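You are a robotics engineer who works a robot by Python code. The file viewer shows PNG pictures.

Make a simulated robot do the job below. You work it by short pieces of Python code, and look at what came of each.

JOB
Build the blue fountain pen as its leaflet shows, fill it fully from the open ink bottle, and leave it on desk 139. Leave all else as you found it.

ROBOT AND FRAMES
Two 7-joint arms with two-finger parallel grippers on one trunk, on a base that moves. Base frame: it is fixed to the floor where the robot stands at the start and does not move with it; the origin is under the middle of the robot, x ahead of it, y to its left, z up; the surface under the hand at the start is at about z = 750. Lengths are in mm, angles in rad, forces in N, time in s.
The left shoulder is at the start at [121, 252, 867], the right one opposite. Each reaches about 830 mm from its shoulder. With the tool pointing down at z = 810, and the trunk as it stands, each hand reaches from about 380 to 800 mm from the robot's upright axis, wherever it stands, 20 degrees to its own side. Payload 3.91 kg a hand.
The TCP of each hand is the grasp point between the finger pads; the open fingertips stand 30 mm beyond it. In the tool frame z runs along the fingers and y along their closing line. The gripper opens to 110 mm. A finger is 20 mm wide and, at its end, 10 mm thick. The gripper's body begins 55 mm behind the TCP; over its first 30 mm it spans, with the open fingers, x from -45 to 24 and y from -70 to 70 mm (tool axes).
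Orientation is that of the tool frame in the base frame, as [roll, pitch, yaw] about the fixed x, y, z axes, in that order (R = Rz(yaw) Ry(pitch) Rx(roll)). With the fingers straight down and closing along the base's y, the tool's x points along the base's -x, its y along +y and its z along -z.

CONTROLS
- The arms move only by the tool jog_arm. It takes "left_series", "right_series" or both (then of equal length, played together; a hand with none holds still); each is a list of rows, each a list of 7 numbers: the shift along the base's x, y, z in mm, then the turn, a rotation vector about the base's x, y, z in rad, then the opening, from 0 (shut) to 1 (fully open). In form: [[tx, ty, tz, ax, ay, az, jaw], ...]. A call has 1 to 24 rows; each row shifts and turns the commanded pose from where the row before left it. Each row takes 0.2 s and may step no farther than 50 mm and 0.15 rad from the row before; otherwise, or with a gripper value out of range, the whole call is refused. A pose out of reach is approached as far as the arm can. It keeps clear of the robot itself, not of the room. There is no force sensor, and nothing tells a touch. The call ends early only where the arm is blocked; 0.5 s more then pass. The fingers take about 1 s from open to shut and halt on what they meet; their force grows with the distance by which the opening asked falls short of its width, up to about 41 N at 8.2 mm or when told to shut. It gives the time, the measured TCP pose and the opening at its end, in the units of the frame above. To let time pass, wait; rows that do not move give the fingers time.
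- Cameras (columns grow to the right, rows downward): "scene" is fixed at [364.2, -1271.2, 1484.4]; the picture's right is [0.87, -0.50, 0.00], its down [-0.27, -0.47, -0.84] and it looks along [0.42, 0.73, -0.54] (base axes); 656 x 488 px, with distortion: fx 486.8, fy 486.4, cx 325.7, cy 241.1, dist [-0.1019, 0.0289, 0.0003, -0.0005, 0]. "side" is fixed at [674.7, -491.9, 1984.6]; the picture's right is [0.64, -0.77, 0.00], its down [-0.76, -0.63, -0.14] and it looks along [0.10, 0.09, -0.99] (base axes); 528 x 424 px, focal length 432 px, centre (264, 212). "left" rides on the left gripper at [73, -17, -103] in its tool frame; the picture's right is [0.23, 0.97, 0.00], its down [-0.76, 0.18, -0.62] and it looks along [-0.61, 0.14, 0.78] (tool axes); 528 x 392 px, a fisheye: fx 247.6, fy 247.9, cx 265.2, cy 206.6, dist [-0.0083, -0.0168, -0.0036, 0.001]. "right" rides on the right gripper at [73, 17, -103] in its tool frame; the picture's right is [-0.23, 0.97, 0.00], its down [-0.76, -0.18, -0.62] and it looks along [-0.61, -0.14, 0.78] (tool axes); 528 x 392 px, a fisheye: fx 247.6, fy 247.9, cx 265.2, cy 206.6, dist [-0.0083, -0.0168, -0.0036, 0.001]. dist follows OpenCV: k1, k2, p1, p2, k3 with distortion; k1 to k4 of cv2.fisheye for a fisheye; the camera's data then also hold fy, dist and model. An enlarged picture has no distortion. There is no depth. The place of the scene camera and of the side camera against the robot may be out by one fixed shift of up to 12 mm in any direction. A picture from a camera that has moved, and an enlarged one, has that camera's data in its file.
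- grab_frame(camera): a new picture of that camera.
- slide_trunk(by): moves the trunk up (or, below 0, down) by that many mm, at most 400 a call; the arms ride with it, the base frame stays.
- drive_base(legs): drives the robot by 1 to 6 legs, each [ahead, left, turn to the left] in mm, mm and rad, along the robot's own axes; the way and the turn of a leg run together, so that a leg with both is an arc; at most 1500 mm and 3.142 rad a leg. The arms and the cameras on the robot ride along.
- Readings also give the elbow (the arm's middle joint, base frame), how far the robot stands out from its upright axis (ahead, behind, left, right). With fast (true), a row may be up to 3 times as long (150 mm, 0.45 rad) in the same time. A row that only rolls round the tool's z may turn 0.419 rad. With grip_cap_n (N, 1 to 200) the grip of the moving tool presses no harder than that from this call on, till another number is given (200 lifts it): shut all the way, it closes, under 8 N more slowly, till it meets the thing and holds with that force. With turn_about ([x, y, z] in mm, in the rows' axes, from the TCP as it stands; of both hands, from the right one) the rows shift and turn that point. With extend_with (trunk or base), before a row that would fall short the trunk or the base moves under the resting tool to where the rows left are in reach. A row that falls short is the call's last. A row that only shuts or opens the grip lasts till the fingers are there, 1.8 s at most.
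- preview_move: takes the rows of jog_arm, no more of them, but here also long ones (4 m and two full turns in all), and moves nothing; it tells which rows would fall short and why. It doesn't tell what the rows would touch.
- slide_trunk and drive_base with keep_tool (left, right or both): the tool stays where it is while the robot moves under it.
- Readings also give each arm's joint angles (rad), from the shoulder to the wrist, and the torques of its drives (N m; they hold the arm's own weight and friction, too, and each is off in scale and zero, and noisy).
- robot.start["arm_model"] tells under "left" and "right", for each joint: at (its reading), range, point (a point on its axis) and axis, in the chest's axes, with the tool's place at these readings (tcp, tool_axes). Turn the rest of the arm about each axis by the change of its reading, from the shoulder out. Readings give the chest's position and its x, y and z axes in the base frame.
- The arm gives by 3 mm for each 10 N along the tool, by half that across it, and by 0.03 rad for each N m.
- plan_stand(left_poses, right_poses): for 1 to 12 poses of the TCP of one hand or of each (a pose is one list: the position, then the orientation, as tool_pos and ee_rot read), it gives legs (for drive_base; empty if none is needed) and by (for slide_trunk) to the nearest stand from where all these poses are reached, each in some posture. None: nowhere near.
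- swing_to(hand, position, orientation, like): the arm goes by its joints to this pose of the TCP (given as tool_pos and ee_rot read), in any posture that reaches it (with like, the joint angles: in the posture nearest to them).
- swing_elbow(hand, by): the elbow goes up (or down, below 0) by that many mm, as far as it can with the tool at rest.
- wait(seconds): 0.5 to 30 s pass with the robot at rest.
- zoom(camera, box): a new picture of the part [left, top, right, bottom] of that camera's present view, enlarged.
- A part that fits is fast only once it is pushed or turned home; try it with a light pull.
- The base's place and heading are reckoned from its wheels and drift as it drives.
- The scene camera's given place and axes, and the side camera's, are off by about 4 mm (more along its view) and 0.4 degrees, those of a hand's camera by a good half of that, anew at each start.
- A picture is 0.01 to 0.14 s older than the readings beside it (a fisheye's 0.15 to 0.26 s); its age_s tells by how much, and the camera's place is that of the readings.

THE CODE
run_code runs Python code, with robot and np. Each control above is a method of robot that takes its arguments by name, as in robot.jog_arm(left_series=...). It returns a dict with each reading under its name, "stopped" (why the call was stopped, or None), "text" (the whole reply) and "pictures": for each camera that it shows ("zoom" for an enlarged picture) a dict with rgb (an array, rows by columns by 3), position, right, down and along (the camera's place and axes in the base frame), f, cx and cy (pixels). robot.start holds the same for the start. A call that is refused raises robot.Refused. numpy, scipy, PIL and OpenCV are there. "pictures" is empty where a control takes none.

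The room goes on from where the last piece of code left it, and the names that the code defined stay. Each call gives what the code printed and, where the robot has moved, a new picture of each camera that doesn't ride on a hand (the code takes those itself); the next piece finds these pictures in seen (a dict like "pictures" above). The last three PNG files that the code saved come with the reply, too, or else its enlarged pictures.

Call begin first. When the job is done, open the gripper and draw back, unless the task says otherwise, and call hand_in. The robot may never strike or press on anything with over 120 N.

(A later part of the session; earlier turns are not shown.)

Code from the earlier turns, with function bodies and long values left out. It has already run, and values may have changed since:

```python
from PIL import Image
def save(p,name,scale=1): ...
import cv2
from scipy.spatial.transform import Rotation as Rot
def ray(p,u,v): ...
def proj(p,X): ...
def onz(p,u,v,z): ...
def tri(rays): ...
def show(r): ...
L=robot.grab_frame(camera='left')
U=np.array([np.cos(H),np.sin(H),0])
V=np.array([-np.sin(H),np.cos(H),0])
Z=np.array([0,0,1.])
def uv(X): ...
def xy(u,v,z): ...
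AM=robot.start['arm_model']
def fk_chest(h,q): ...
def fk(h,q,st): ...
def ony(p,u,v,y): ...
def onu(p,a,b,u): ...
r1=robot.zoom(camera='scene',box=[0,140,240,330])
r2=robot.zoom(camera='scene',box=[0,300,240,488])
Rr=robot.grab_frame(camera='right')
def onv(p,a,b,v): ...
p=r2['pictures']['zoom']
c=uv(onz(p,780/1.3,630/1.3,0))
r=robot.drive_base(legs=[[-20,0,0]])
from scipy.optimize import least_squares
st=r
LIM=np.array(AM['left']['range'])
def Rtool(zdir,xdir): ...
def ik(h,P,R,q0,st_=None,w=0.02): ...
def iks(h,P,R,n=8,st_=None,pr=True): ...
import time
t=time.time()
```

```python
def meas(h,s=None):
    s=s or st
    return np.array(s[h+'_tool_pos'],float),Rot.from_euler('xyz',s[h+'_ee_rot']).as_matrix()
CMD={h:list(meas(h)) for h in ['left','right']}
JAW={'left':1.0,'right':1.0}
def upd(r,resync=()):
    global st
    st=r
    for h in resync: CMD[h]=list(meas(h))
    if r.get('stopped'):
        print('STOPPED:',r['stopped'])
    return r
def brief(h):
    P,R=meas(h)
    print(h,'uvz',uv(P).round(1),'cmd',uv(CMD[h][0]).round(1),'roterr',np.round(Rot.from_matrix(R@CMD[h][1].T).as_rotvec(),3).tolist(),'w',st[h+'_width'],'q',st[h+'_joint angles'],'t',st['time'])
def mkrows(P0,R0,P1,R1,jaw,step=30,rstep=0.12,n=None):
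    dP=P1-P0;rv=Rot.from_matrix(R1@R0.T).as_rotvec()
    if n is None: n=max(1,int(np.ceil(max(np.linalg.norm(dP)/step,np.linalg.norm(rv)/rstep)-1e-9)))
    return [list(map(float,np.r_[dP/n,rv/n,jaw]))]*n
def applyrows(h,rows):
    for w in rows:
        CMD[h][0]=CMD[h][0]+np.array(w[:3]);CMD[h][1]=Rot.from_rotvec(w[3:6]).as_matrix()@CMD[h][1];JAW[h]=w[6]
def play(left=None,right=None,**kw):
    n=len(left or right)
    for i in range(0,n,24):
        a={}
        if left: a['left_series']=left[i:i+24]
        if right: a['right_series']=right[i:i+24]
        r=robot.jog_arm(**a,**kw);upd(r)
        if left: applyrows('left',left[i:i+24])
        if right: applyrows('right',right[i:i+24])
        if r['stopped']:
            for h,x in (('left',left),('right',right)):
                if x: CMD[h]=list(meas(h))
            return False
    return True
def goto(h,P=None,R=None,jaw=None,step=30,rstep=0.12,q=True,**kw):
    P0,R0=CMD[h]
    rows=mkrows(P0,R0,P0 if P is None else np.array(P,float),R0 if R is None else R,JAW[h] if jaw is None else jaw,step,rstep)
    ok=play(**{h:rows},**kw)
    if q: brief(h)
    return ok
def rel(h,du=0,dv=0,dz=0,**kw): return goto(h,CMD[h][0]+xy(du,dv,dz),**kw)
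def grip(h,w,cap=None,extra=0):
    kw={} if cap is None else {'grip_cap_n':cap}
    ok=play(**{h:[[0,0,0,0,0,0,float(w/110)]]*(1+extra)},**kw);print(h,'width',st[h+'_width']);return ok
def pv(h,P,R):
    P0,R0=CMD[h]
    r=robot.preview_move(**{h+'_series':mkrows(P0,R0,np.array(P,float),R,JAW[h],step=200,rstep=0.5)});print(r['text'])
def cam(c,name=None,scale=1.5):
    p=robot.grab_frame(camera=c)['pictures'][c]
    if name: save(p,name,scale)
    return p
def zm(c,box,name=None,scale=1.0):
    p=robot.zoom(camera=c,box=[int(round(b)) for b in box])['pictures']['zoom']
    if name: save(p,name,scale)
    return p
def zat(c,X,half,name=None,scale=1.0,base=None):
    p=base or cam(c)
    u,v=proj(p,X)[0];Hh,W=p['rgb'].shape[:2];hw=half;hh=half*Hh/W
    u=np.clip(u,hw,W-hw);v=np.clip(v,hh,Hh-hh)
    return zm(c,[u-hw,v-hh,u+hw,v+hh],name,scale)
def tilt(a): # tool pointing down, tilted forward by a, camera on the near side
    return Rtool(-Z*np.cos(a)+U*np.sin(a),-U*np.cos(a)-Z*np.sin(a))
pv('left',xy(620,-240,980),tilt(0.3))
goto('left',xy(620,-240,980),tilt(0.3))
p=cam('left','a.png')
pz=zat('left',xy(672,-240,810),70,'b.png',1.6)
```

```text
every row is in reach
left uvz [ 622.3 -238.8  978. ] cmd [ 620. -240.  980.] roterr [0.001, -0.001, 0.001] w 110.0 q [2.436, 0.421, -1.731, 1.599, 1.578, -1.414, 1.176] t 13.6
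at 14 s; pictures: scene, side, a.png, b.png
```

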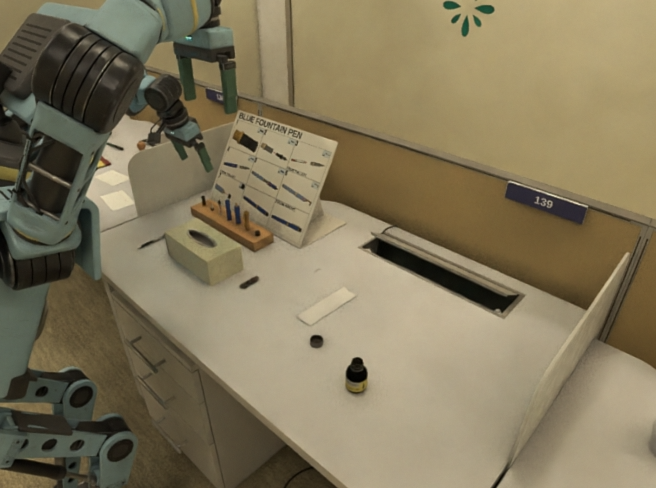

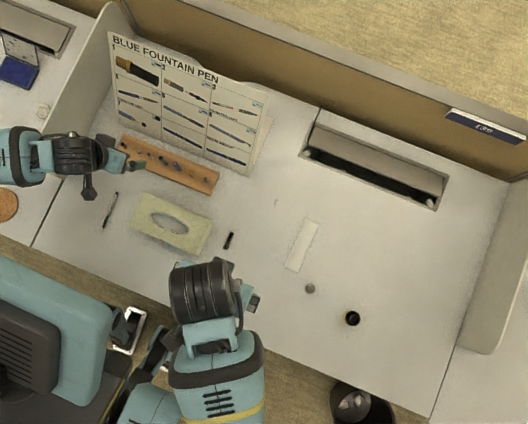

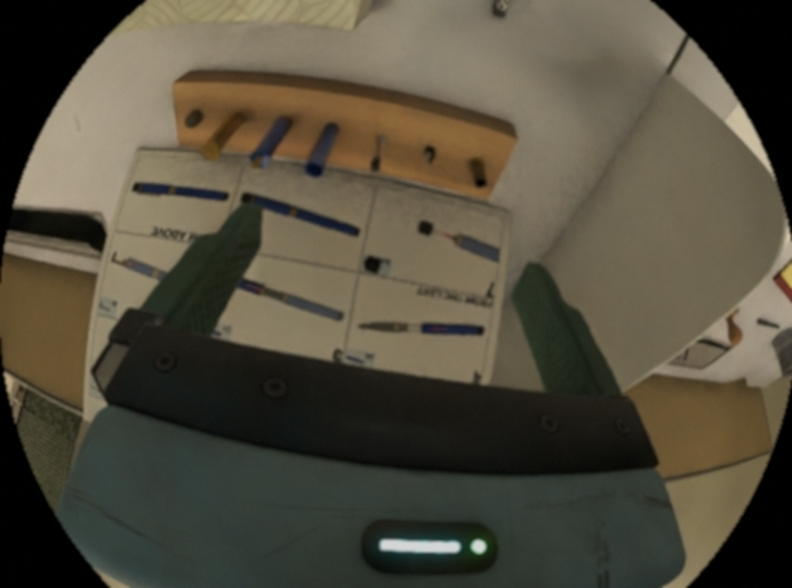

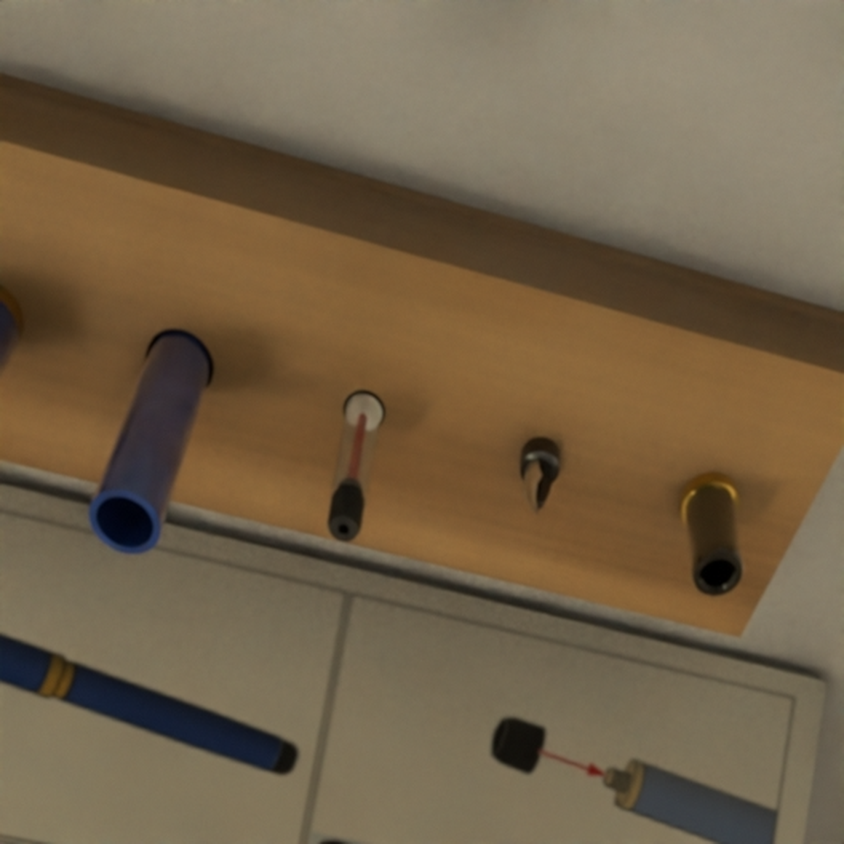

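```python
from PIL import ImageDraw, ImageFont
try: FONT=ImageFont.load_default(size=14)
except Exception: FONT=ImageFont.load_default()
def plane(p,X,e1,e2,w,h,s=12,name=None,tick=5,marks=(),gain=1.0,gamma=1.0,lab=(0,0),grid=False):
    # picture of the world plane through X (e1 right, e2 up), s px per mm
    a=(np.arange(int(w*s))-w*s/2+.5)/s;b=-(np.arange(int(h*s))-h*s/2+.5)/s
    A,B=np.meshgrid(a,b);P=np.array(X)+A[...,None]*e1+B[...,None]*e2
    m=proj(p,P.reshape(-1,3)).reshape(A.shape+(2,)).astype(np.float32)
    im=cv2.remap(p['rgb'],m[...,0]+PXO,m[...,1]+PXO,cv2.INTER_CUBIC)
    im=(np.clip(gain*(im/255.)**gamma,0,1)*255).astype(np.uint8)
    I=Image.fromarray(im);d=ImageDraw.Draw(I,'RGBA');W,Hh=I.size
    for k in range(int(np.ceil(lab[0]-w/2)),int(lab[0]+w/2)+1):
        x=W/2+(k-lab[0])*s;L=12 if k%tick==0 else 5
        d.line([x,Hh,x,Hh-L],fill=(0,255,0));d.line([x,0,x,L],fill=(0,255,0))
        if k%tick==0:
            d.text((x-10,Hh-28),str(k),fill=(0,255,0),font=FONT)
            if grid: d.line([x,0,x,Hh],fill=(0,255,0,70))
    for k in range(int(np.ceil(lab[1]-h/2)),int(lab[1]+h/2)+1):
        y=Hh/2-(k-lab[1])*s;L=12 if k%tick==0 else 5
        d.line([0,y,L,y],fill=(0,255,0));d.line([W,y,W-L,y],fill=(0,255,0))
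        if k%tick==0:
            d.text((14,y-8),str(k),fill=(0,255,0),font=FONT)
            if grid: d.line([0,y,W,y],fill=(0,255,0,70))
    for pts,col in marks:
        pts=np.atleast_2d(pts);o=np.array(p['position']);n=np.cross(e1,e2)
        Q=o+(pts-o)*(((X-o)@n)/((pts-o)@n))[:,None]
        xy_=np.c_[W/2+(Q-X)@e1*s,Hh/2-(Q-X)@e2*s]
        if len(xy_)==1:
            x,y=xy_[0];d.line([x-6,y,x+6,y],fill=col);d.line([x,y-6,x,y+6],fill=col)
        else: d.line([tuple(t) for t in xy_],fill=col)
    if name: I.save(name)
    return I
PXO=0.0
def rot180(p,name,scale=1.6):
    im=Image.fromarray(p['rgb'][::-1,::-1]);im.resize((int(im.width*scale),int(im.height*scale)),Image.LANCZOS).save(name)
print(pz['rgb'].shape,{k:v for k,v in pz.items() if k!='rgb'})
rot180(zm('left',[235,185,335,255]),'a.png')
rot180(zm('left',[140,160,240,240]),'b.png')
rot180(zm('left',[110,55,200,125]),'c.png')
```

```text
(528, 528, 3) {'position': array([ 573.5,  -92.1, 1056.8]), 'right': array([-0.5 ,  0.87, -0.07]), 'down': array([0.47, 0.33, 0.82]), 'along': array([ 0.73,  0.38, -0.57]), 'f': 772.1, 'cx': 264.7, 'cy': 638.5, 'age_s': 0.179}
at 14 s; pictures: a.png, b.png, c.png
```

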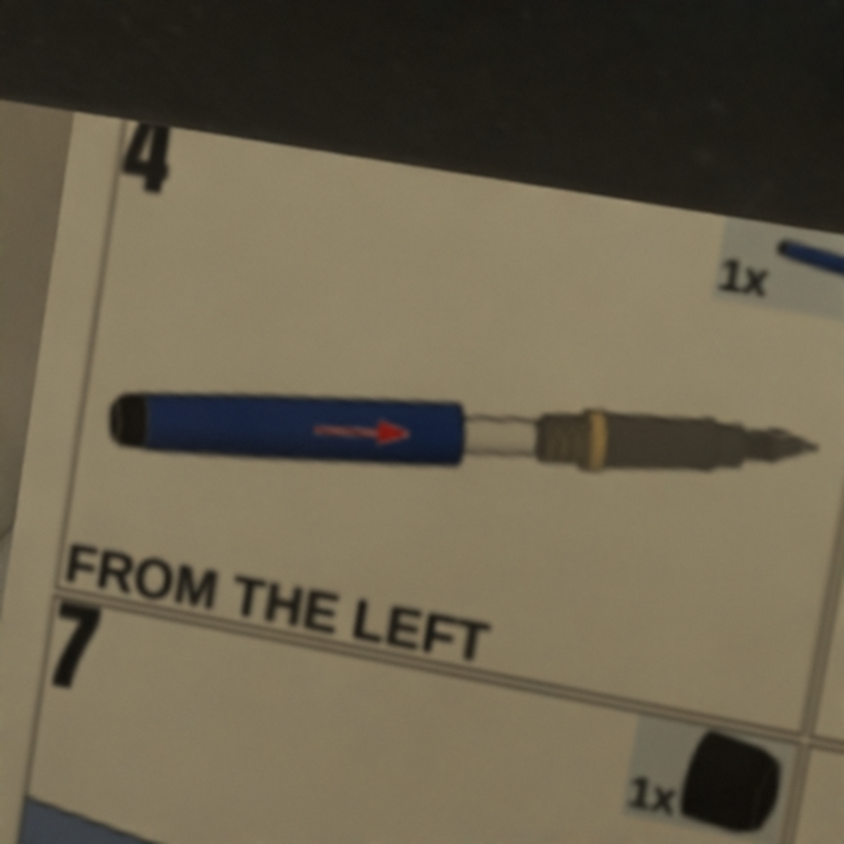

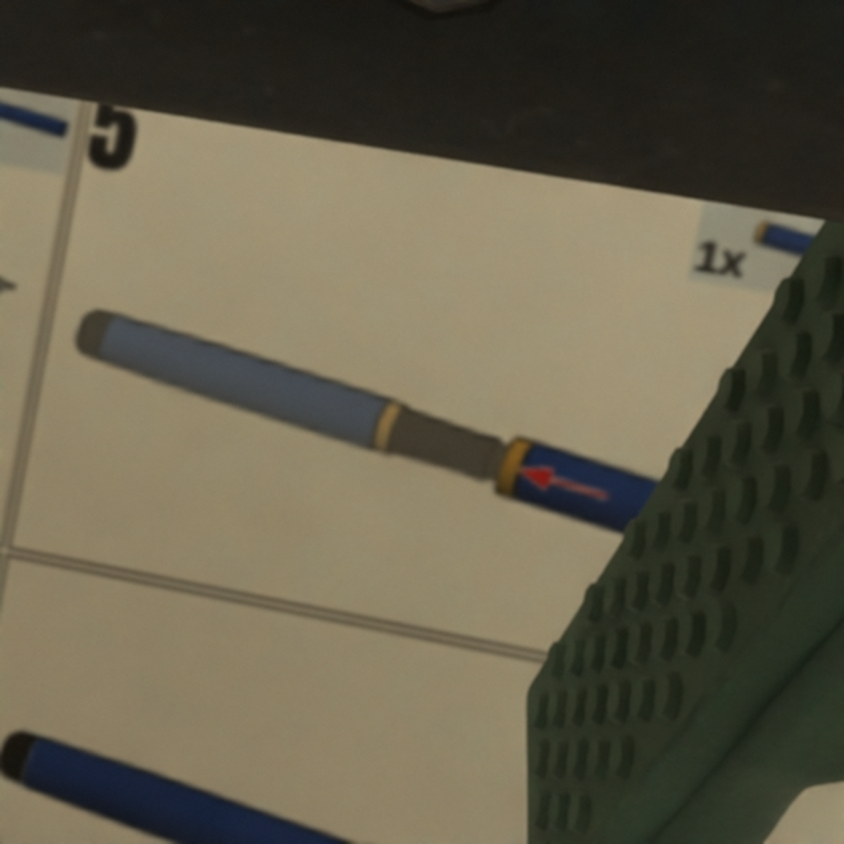

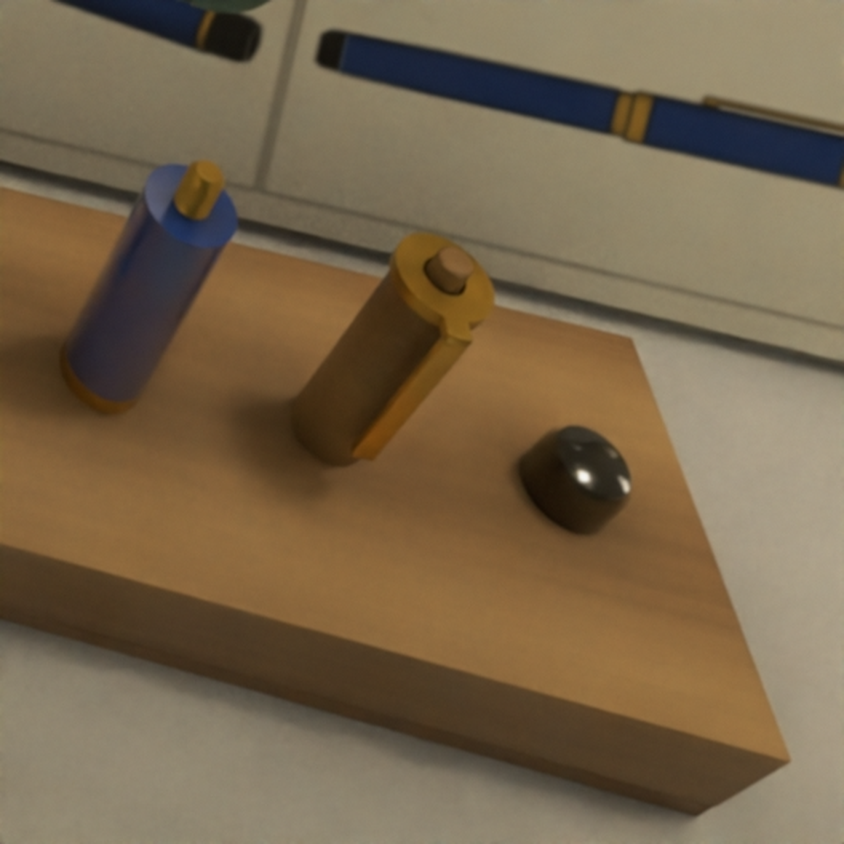

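```python
def zat(c,X,half,name=None,scale=1.0,base=None):
    p=base or cam(c)
    u,v=proj(p,X)[0];Hh,W=p['rgb'].shape[:2];hw=half;hh=half if c in('left','right') else half*Hh/W
    u=np.clip(u,hw,W-hw);v=np.clip(v,hh,Hh-hh)
    return zm(c,[u-hw,v-hh,u+hw,v+hh],name,scale)
GV={'sec':-166,'nib':-208,'con':-252,'bar':-300,'cap':-342,'clip':-382,'fin':-421}
views=[]
def takeview(c,targets,half=44):
    b=cam(c);d={'base':b,'st':st,'cmd':[x.copy() for x in CMD[c]]}
    for k,X in targets.items(): d[k]=zat(c,X,half,base=b)
    views.append(d);return d
T={'sec':xy(672,-180,790),'con':xy(672,-240,800),'bar':xy(672,-320,815),'fin':xy(672,-400,800)}
v0=takeview('left',T)
goto('left',xy(620,-230,920),tilt(0.9))
v1=takeview('left',T); rot180(v1['base'],'a.png')
rot180(v1['sec'],'b.png');rot180(v1['con'],'c.png')
```

```text
left uvz [ 621.4 -229.7  920.4] cmd [ 620. -230.  920.] roterr [0.001, -0.003, 0.001] w 110.0 q [2.37, 0.51, -1.951, 2.019, 0.707, -1.283, 1.759] t 14.9
at 15 s; pictures: scene, side, a.png, b.png, c.png
```

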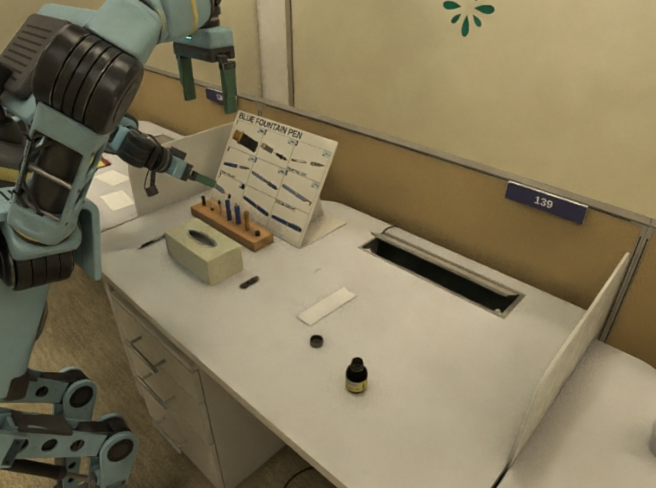

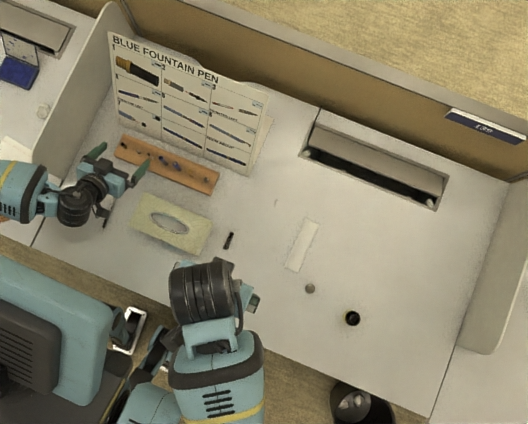

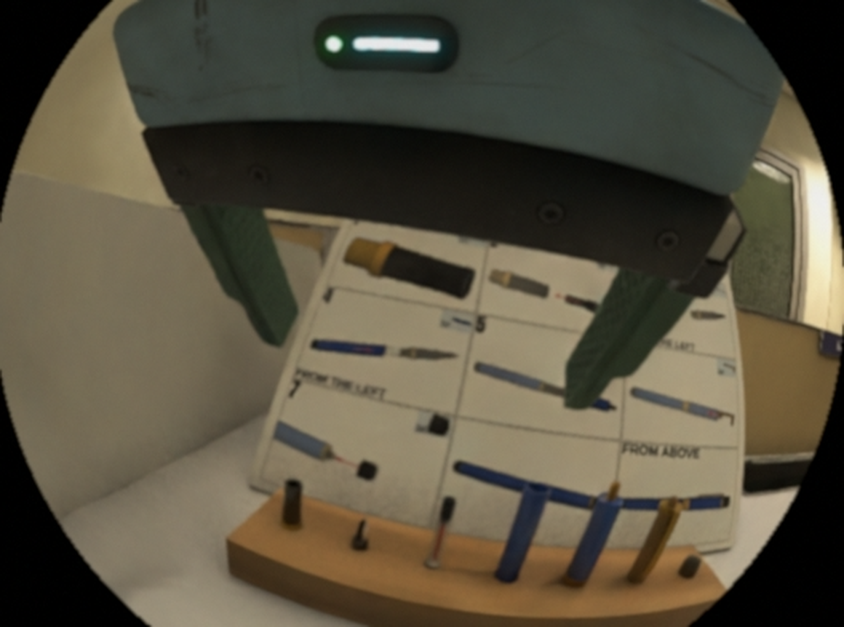

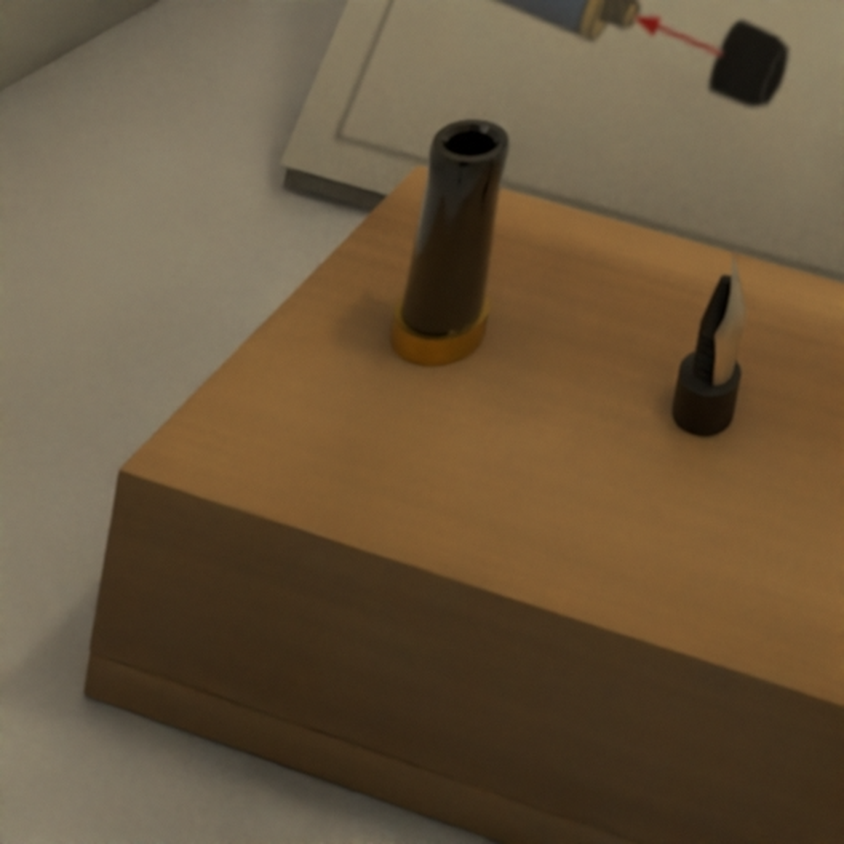

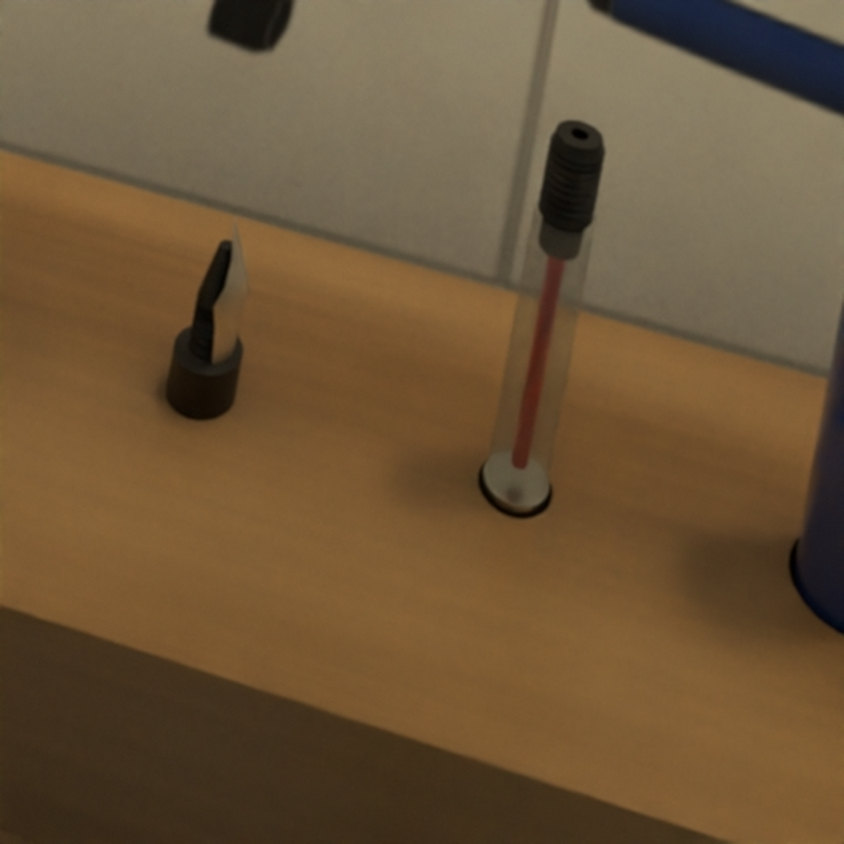

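```python
def r180(p,x,y,s=1.6):
    n=p['rgb'].shape[1];m=p['rgb'].shape[0]
    return ray(p,n-x/s-0.5,m-y/s-0.5)
def r0(p,x,y,s=1.6): return ray(p,x/s-0.5,y/s-0.5)
for n,a,b in [('sec',r180(v1['sec'],470,140),r0(pz,717,572)),('nibtip',r180(v1['sec'],737,258),r0(pz,538,513)),('con',r180(v1['con'],580,133),r0(pz,344,528)),('conbase',r180(v1['con'],517,478),r0(pz,364,412)),('rackBL',r180(v1['sec'],418,165),r0(pz,741,635))]:
    X,e=tri([a,b]);print(n,uv(X),e)
rot180(v1['bar'],'a.png');rot180(v0['bar'],'b.png');rot180(v1['fin'],'c.png')
```

```text
sec [ 677.25 -170.23  811.71] [0.32, 0.32]
nibtip [ 678.14 -212.5   804.82] [0.16, 0.16]
con [ 678.04 -253.9   827.24] [0.26, 0.26]
conbase [ 677.68 -253.94  783.2 ] [0.29, 0.29]
rackBL [ 711.3  -146.86  783.47] [0.07, 0.07]
at 15 s; pictures: a.png, b.png, c.png
```

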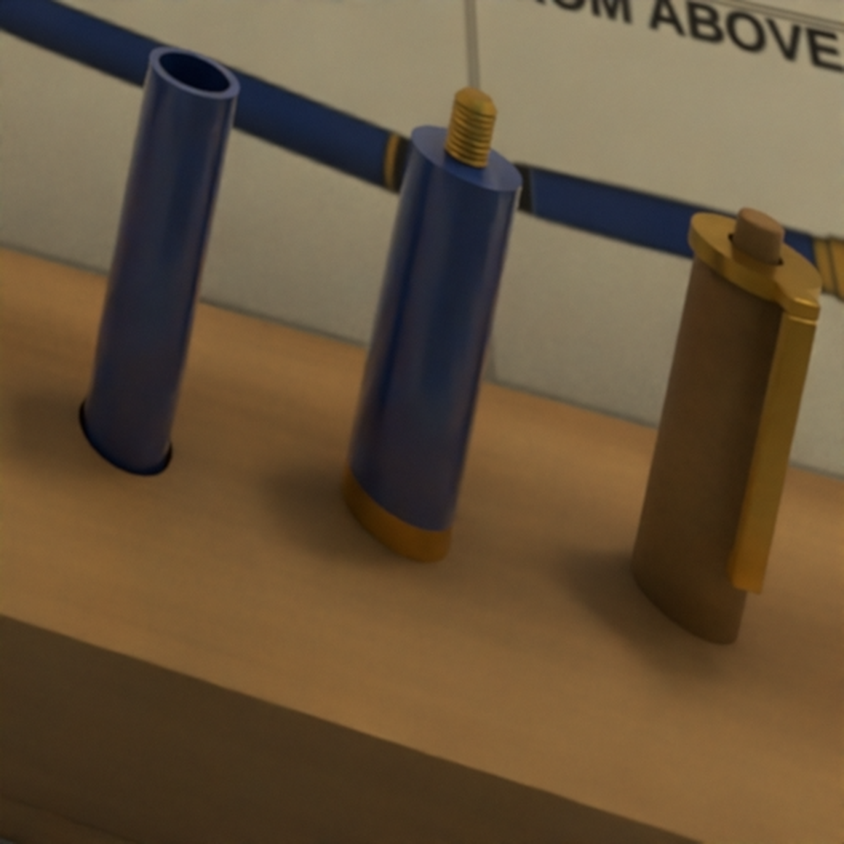

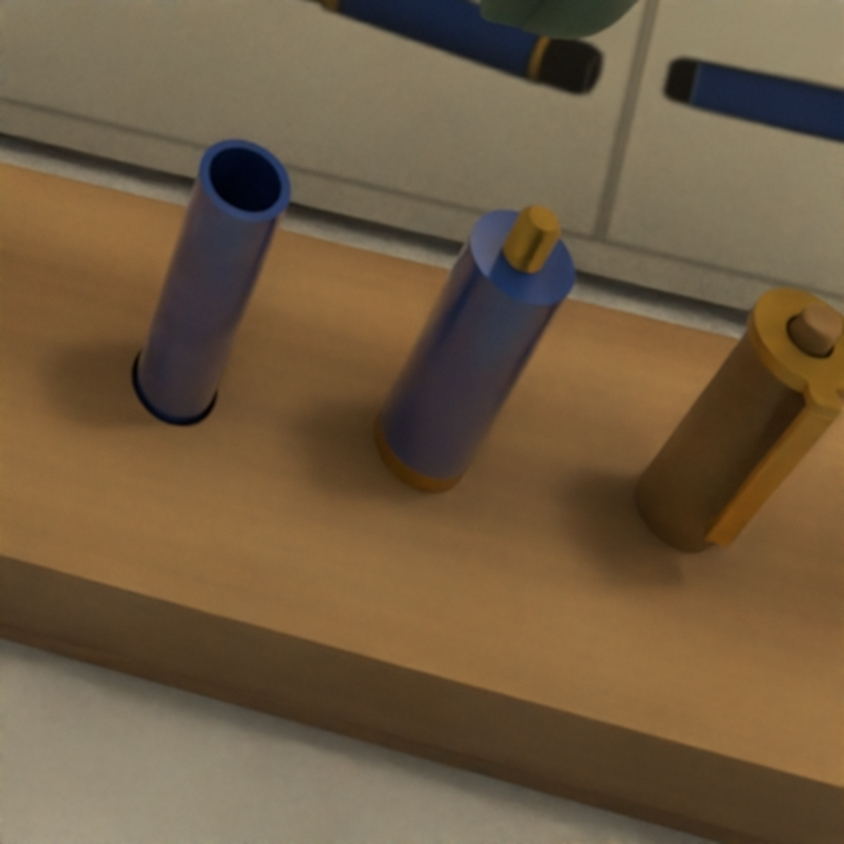

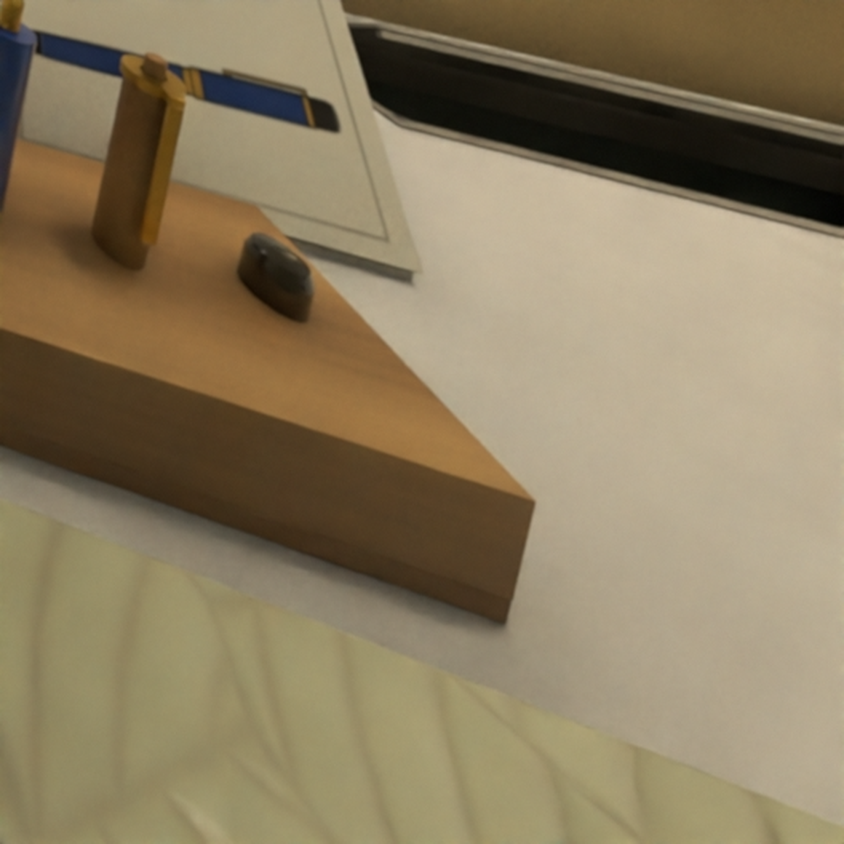

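```python
for n,a,b in [('bar',r180(v1['bar'],193,73),r180(v0['bar'],245,181)),('barbase',r180(v1['bar'],126,437),r180(v0['bar'],175,385)),('stud',r180(v1['bar'],475,97),r180(v0['bar'],540,222)),('captop',r180(v1['bar'],466,158),r180(v0['bar'],522,257)),('peg',r180(v1['bar'],762,222),r180(v0['bar'],822,320))]:
    X,e=tri([a,b]);print(n,uv(X),e)
def side(p,X,w,h,s=12,name=None,**kw):
    o=np.array(p['position']);d=X-o;d[2]=0;d/=np.linalg.norm(d);e1=np.cross(d,Z)
    return plane(p,X,e1,Z,w,h,s,name,lab=(0,X[2]),**kw)
def hcat(ims,name):
    W=sum(i.width+4 for i in ims);Hh=max(i.height for i in ims);o=Image.new('RGB',(W,Hh));x=0
    for i in ims:o.paste(i,(x,0));x+=i.width+4
    o.save(name)
hcat([side(v1['sec'],xy(677.3,-170.2,800),24,50,16,gamma=.7),side(v1['con'],xy(678,-212,800),24,50,16,gamma=.7),side(v1['con'],xy(678,-253.9,805),24,54,16,gamma=.7)],'a.png')
hcat([side(v1['bar'],xy(678,-296,815),26,84,11,gamma=.7),side(v1['bar'],xy(678,-338,815),26,84,11,gamma=.7),side(v1['fin'],xy(678,-380,815),32,84,11,gamma=.7),side(v1['fin'],xy(678,-422,815),26,84,11,gamma=.7)],'b.png')
```

```text
bar [ 678.78 -296.19  841.06] [0.41, 0.41]
barbase [ 678.19 -296.09  781.11] [0.41, 0.41]
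stud [ 678.39 -338.08  848.28] [0.5, 0.5]
captop [ 678.85 -338.54  838.43] [0.4, 0.4]
peg [ 679.3  -381.09  839.73] [0.51, 0.51]
at 15 s; pictures: a.png, b.png
```

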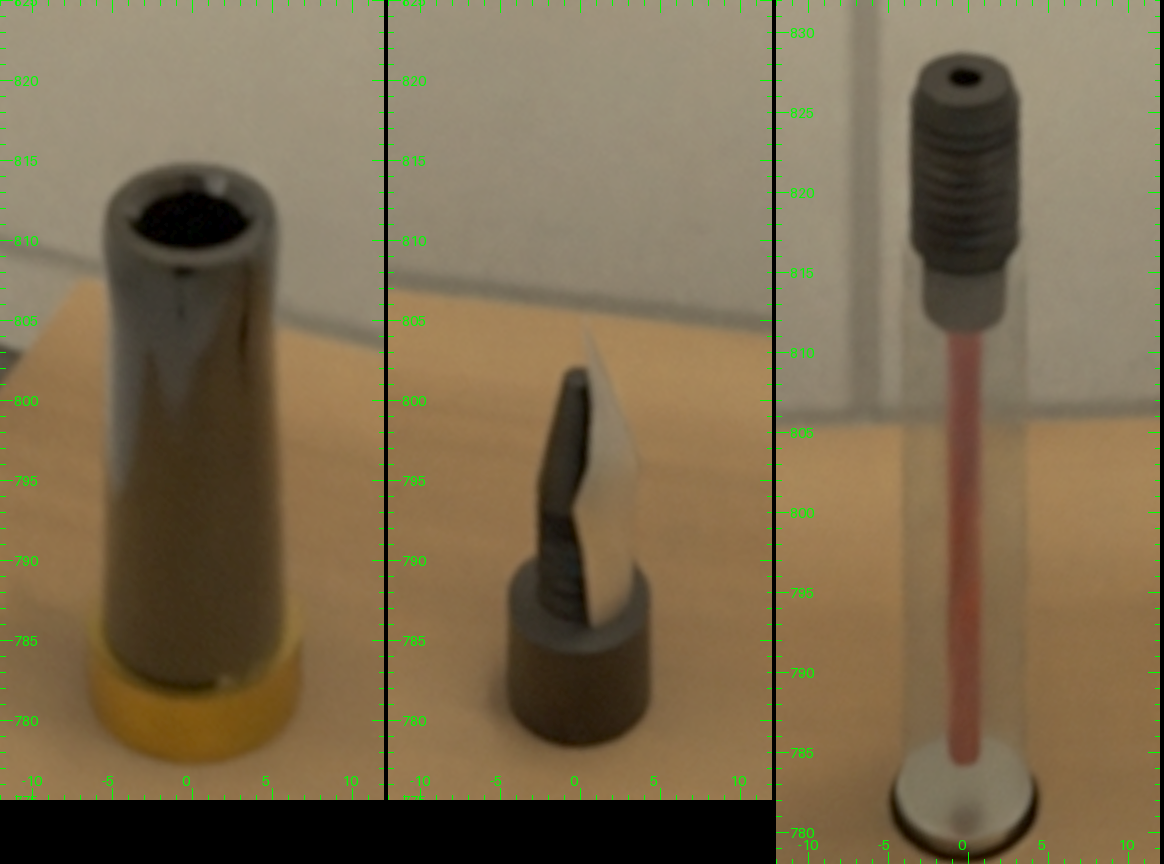

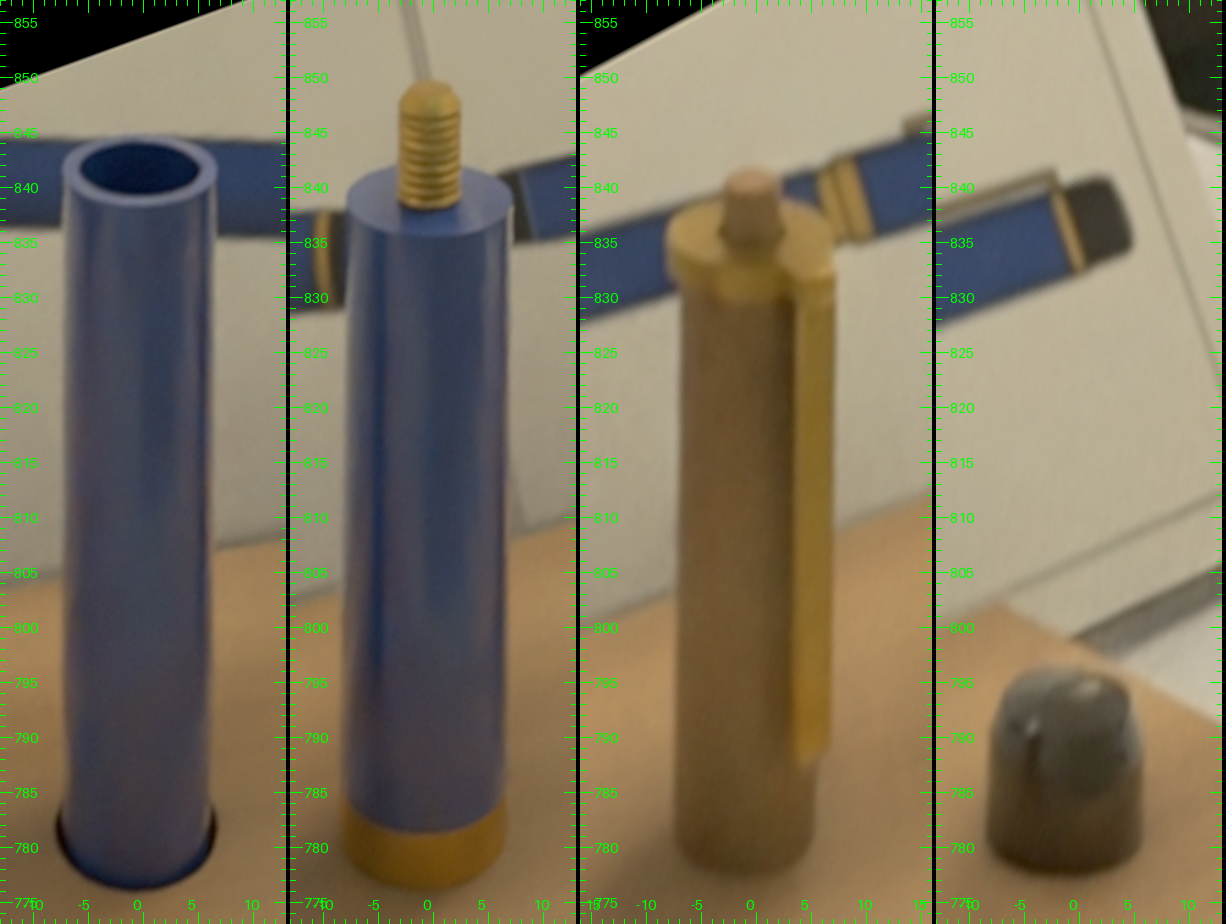

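```python
RD=Rtool(-Z,-U)
goto('left',xy(640,-212,930),tilt(0.4),q=False)
goto('left',xy(678,-212.2,890),RD)
grip('left',0)
b=cam('left');rot180(b,'a.png')
P,R=meas('left')
def toolcam(p,h,s=None):
    P,R=meas(h,s);q=dict(p)
    q['position']=R.T@(np.array(p['position'])-P)
    for k in ['right','down','along']: q[k]=R.T@np.array(p[k])
    return q
tb=toolcam(b,'left');print({k:np.round(tb[k],4).tolist() for k in ['position','right','down','along']})
zc=zat('left',P+R@[0,0,20],44,base=b);rot180(zc,'b.png')
zs=zat('scene',P+R@[0,0,-10],54,'c.png',1.5)
```

```text
left uvz [ 678.7 -211.6  889. ] cmd [ 678.  -212.2  890. ] roterr [-0.005, 0.006, -0.001] w 110.0 q [2.222, 0.264, -1.763, 1.042, 1.747, -1.48, 0.757] t 17.6
left width 0.1
{'position': [70.9652, -17.624, -102.453], 'right': [0.2258, 0.9742, 0.0018], 'down': [-0.762, 0.1779, -0.6226], 'along': [-0.6069, 0.1392, 0.7826]}
at 19 s; pictures: scene, side, a.png, b.png, c.png
```

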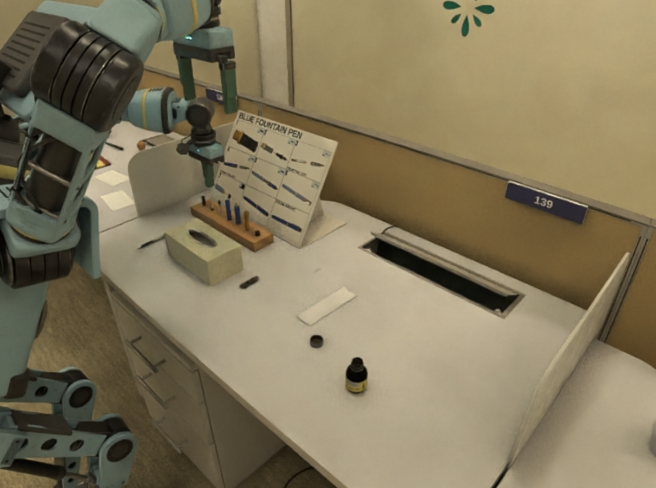

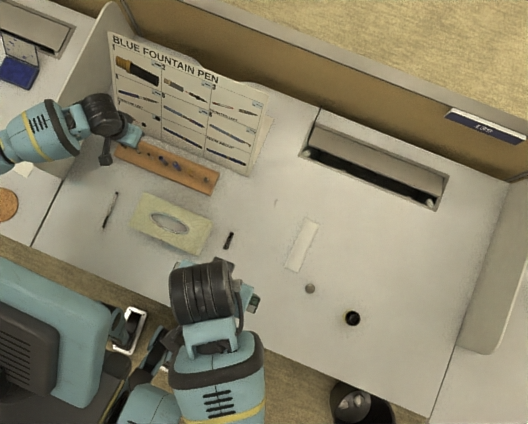

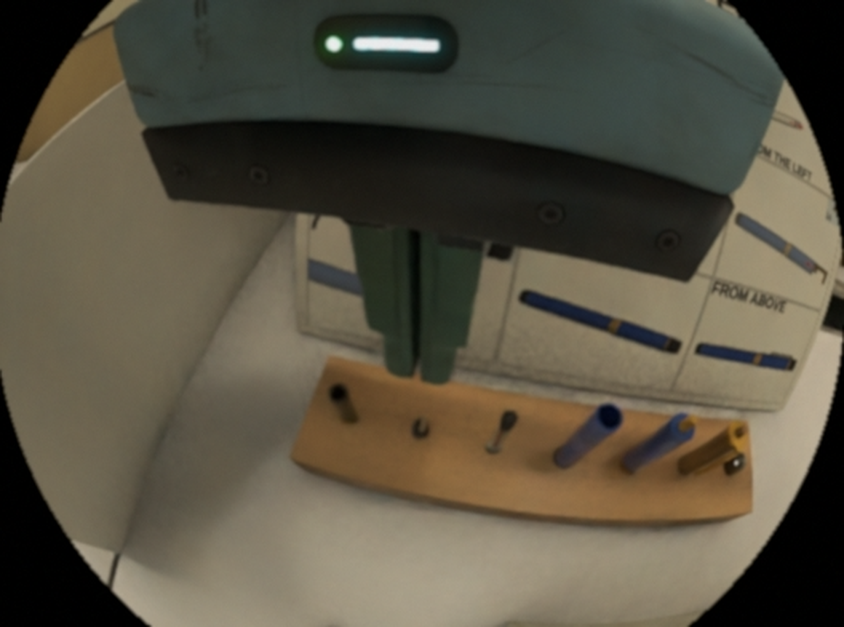

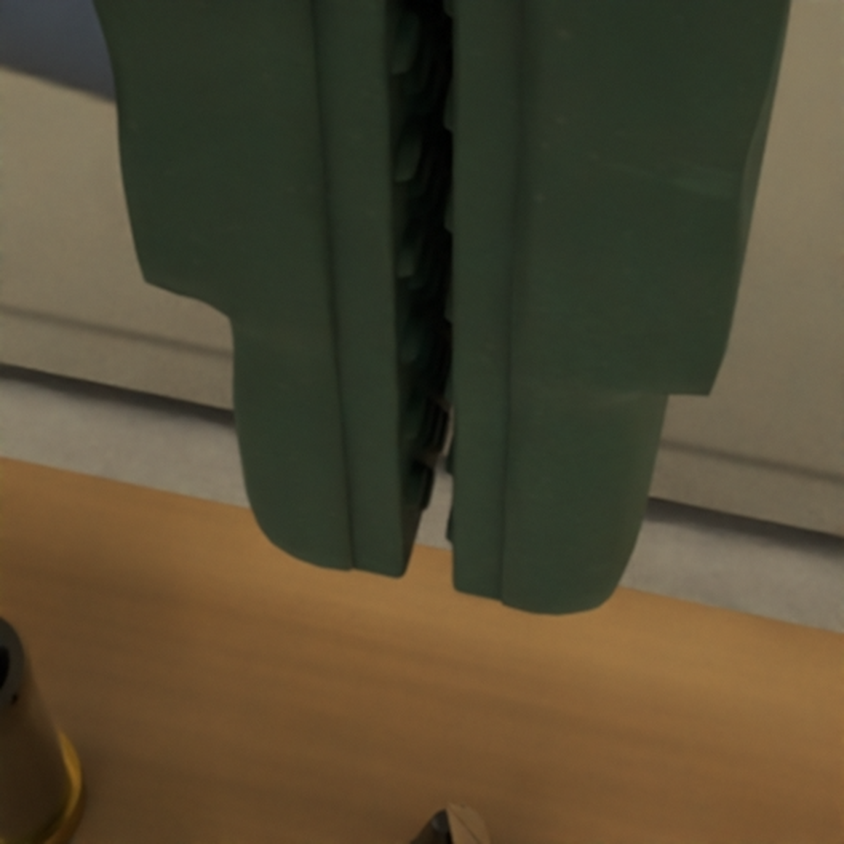

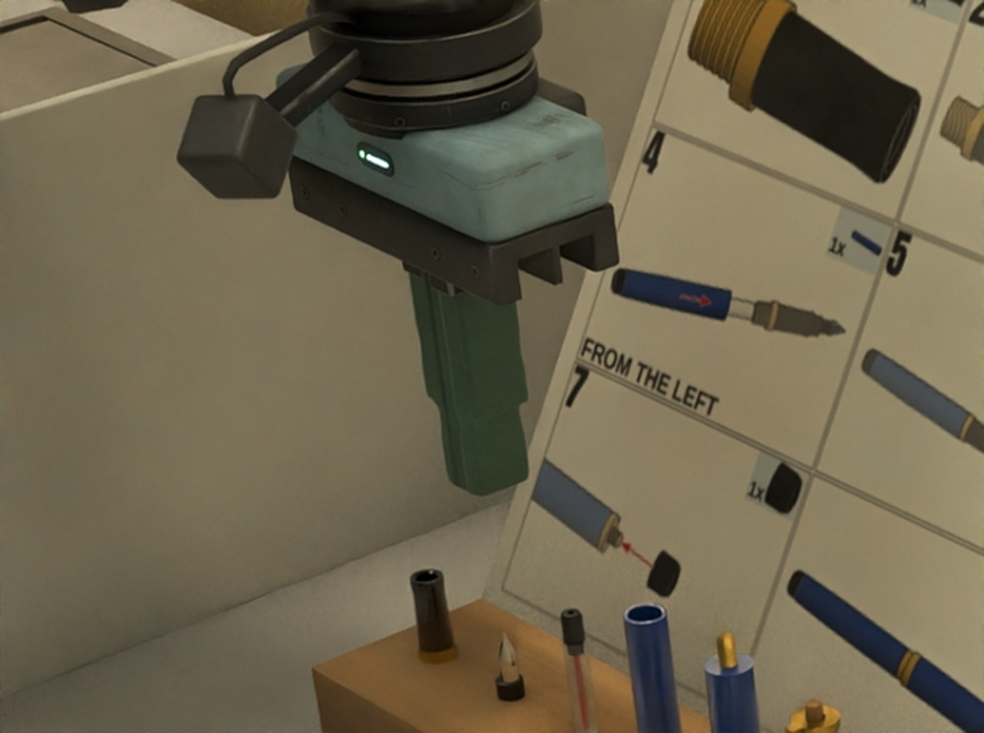

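```python
for v in views:
    t=toolcam(v['base'],'left',v['st']);print({k:np.round(t[k],3).tolist() for k in ['position','right','down','along']})
EX,EY,EZ=np.eye(3)
tz=toolcam(zc,'left')
i1=plane(tz,np.array([10,0,20.]),-EY,-EZ,40,40,20,gamma=.6,lab=(0,-20),grid=True)
grip('left',24)
zc2=zat('left',P+R@[0,0,20],50)
i2=plane(toolcam(zc2,'left'),np.array([0,0,30.]),-EY,-EX,40,40,20,gamma=.6,grid=True)
hcat([i1,i2],'a.png');rot180(zc2,'b.png')
print(np.array(L['pictures']['left']['right']).tolist(), P.tolist(), st['left_tool_pos'])
```

```text
{'position': [73.221, -17.463, -105.25], 'right': [0.228, 0.974, -0.0], 'down': [-0.761, 0.178, -0.624], 'along': [-0.607, 0.143, 0.782]}
{'position': [73.394, -16.513, -101.612], 'right': [0.226, 0.974, 0.001], 'down': [-0.762, 0.178, -0.623], 'along': [-0.607, 0.14, 0.783]}
left width 24.0
[-0.2256, 0.9742, -0.0042] [710.6, -3.2, 889.0] [710.6, -3.2, 888.9]
at 20 s; pictures: scene, side, a.png, b.png
```

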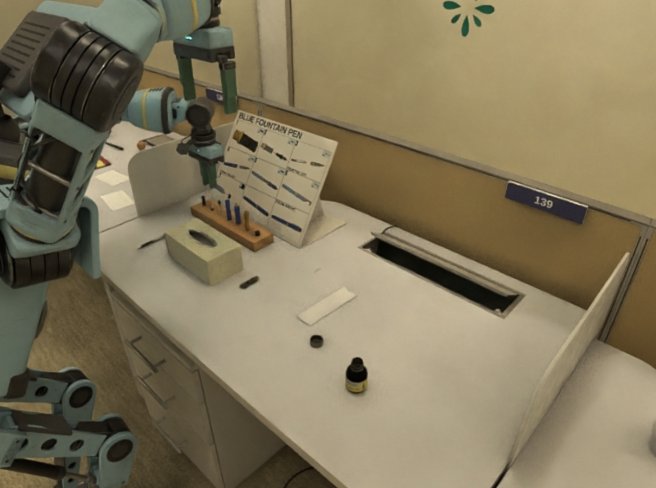

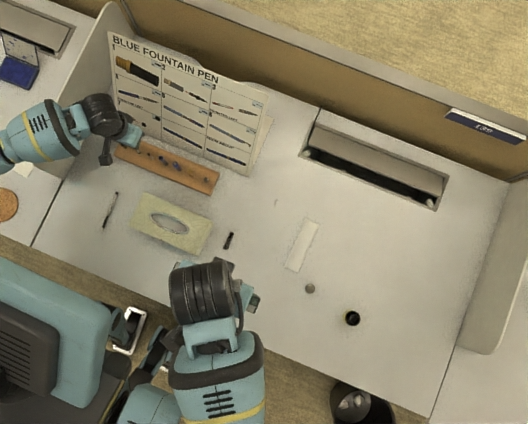

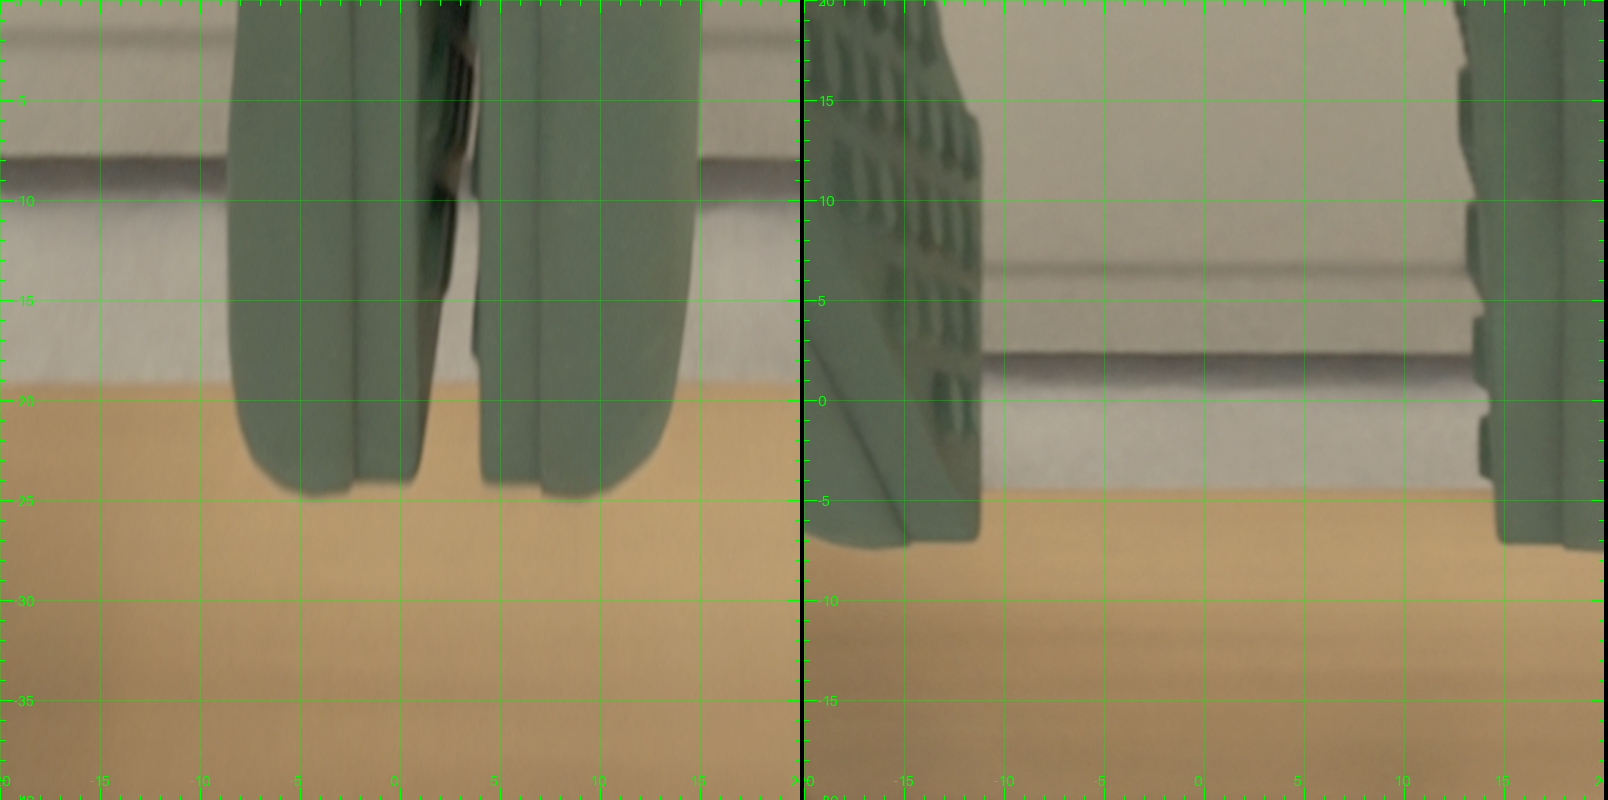

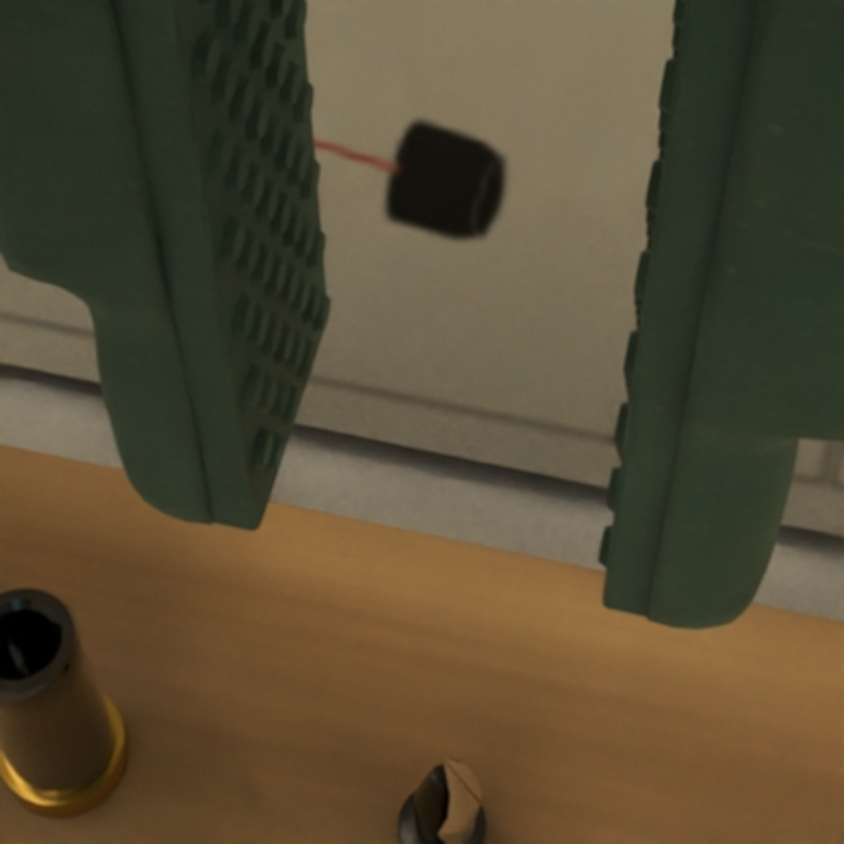

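```python
def orth(M):
    u,s,vt=np.linalg.svd(M);return u@vt
MR={'left':orth(np.array([[0.2262,0.974,0.0],[-0.7615,0.178,-0.6232],[-0.607,0.141,0.782]]).T),
    'right':orth(np.array([[-0.2262,0.974,0.0],[-0.7615,-0.178,-0.6232],[-0.607,-0.141,0.782]]).T)}
MP={'left':np.array([73,-17,-103.]),'right':np.array([73,17,-103.])}
MT={k:v.copy() for k,v in MP.items()}  # true place of the lens in the tool frame (to be calibrated)
def campose(p,h):
    Rc=orth(np.array([p['right'],p['down'],p['along']]).T);R=Rc@MR[h].T
    return np.array(p['position'])-R@MP[h],R
def toolcam(p,h):
    q=dict(p);q['position']=MT[h].copy();q['right'],q['down'],q['along']=MR[h].T
    return q
def fingerviews(h,ws):
    ims=[];store=[]
    for w in ws:
        grip(h,w);b=cam(h);t=toolcam(b,h);row=[]
        for sg in (1,-1):
            X=np.array([0,sg*(w/2+1),30.]);u,v=proj(t,X)[0]
            z=toolcam(zm(h,[u-44,v-44,u+44,v+44]),h);store.append((w,sg,z))
            row.append(plane(z,X,-EY,-EX,16,36,20,gamma=.6,lab=(-X[1],0),grid=True))
        ims+=row
    return ims,store
ims,FV=fingerviews('left',[20,60,100])
hcat(ims[:4],'a.png');hcat(ims[4:],'b.png')
```

```text
left width 19.9
left width 60.0
left width 100.2
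at 22 s; pictures: scene, side, a.png, b.png
```

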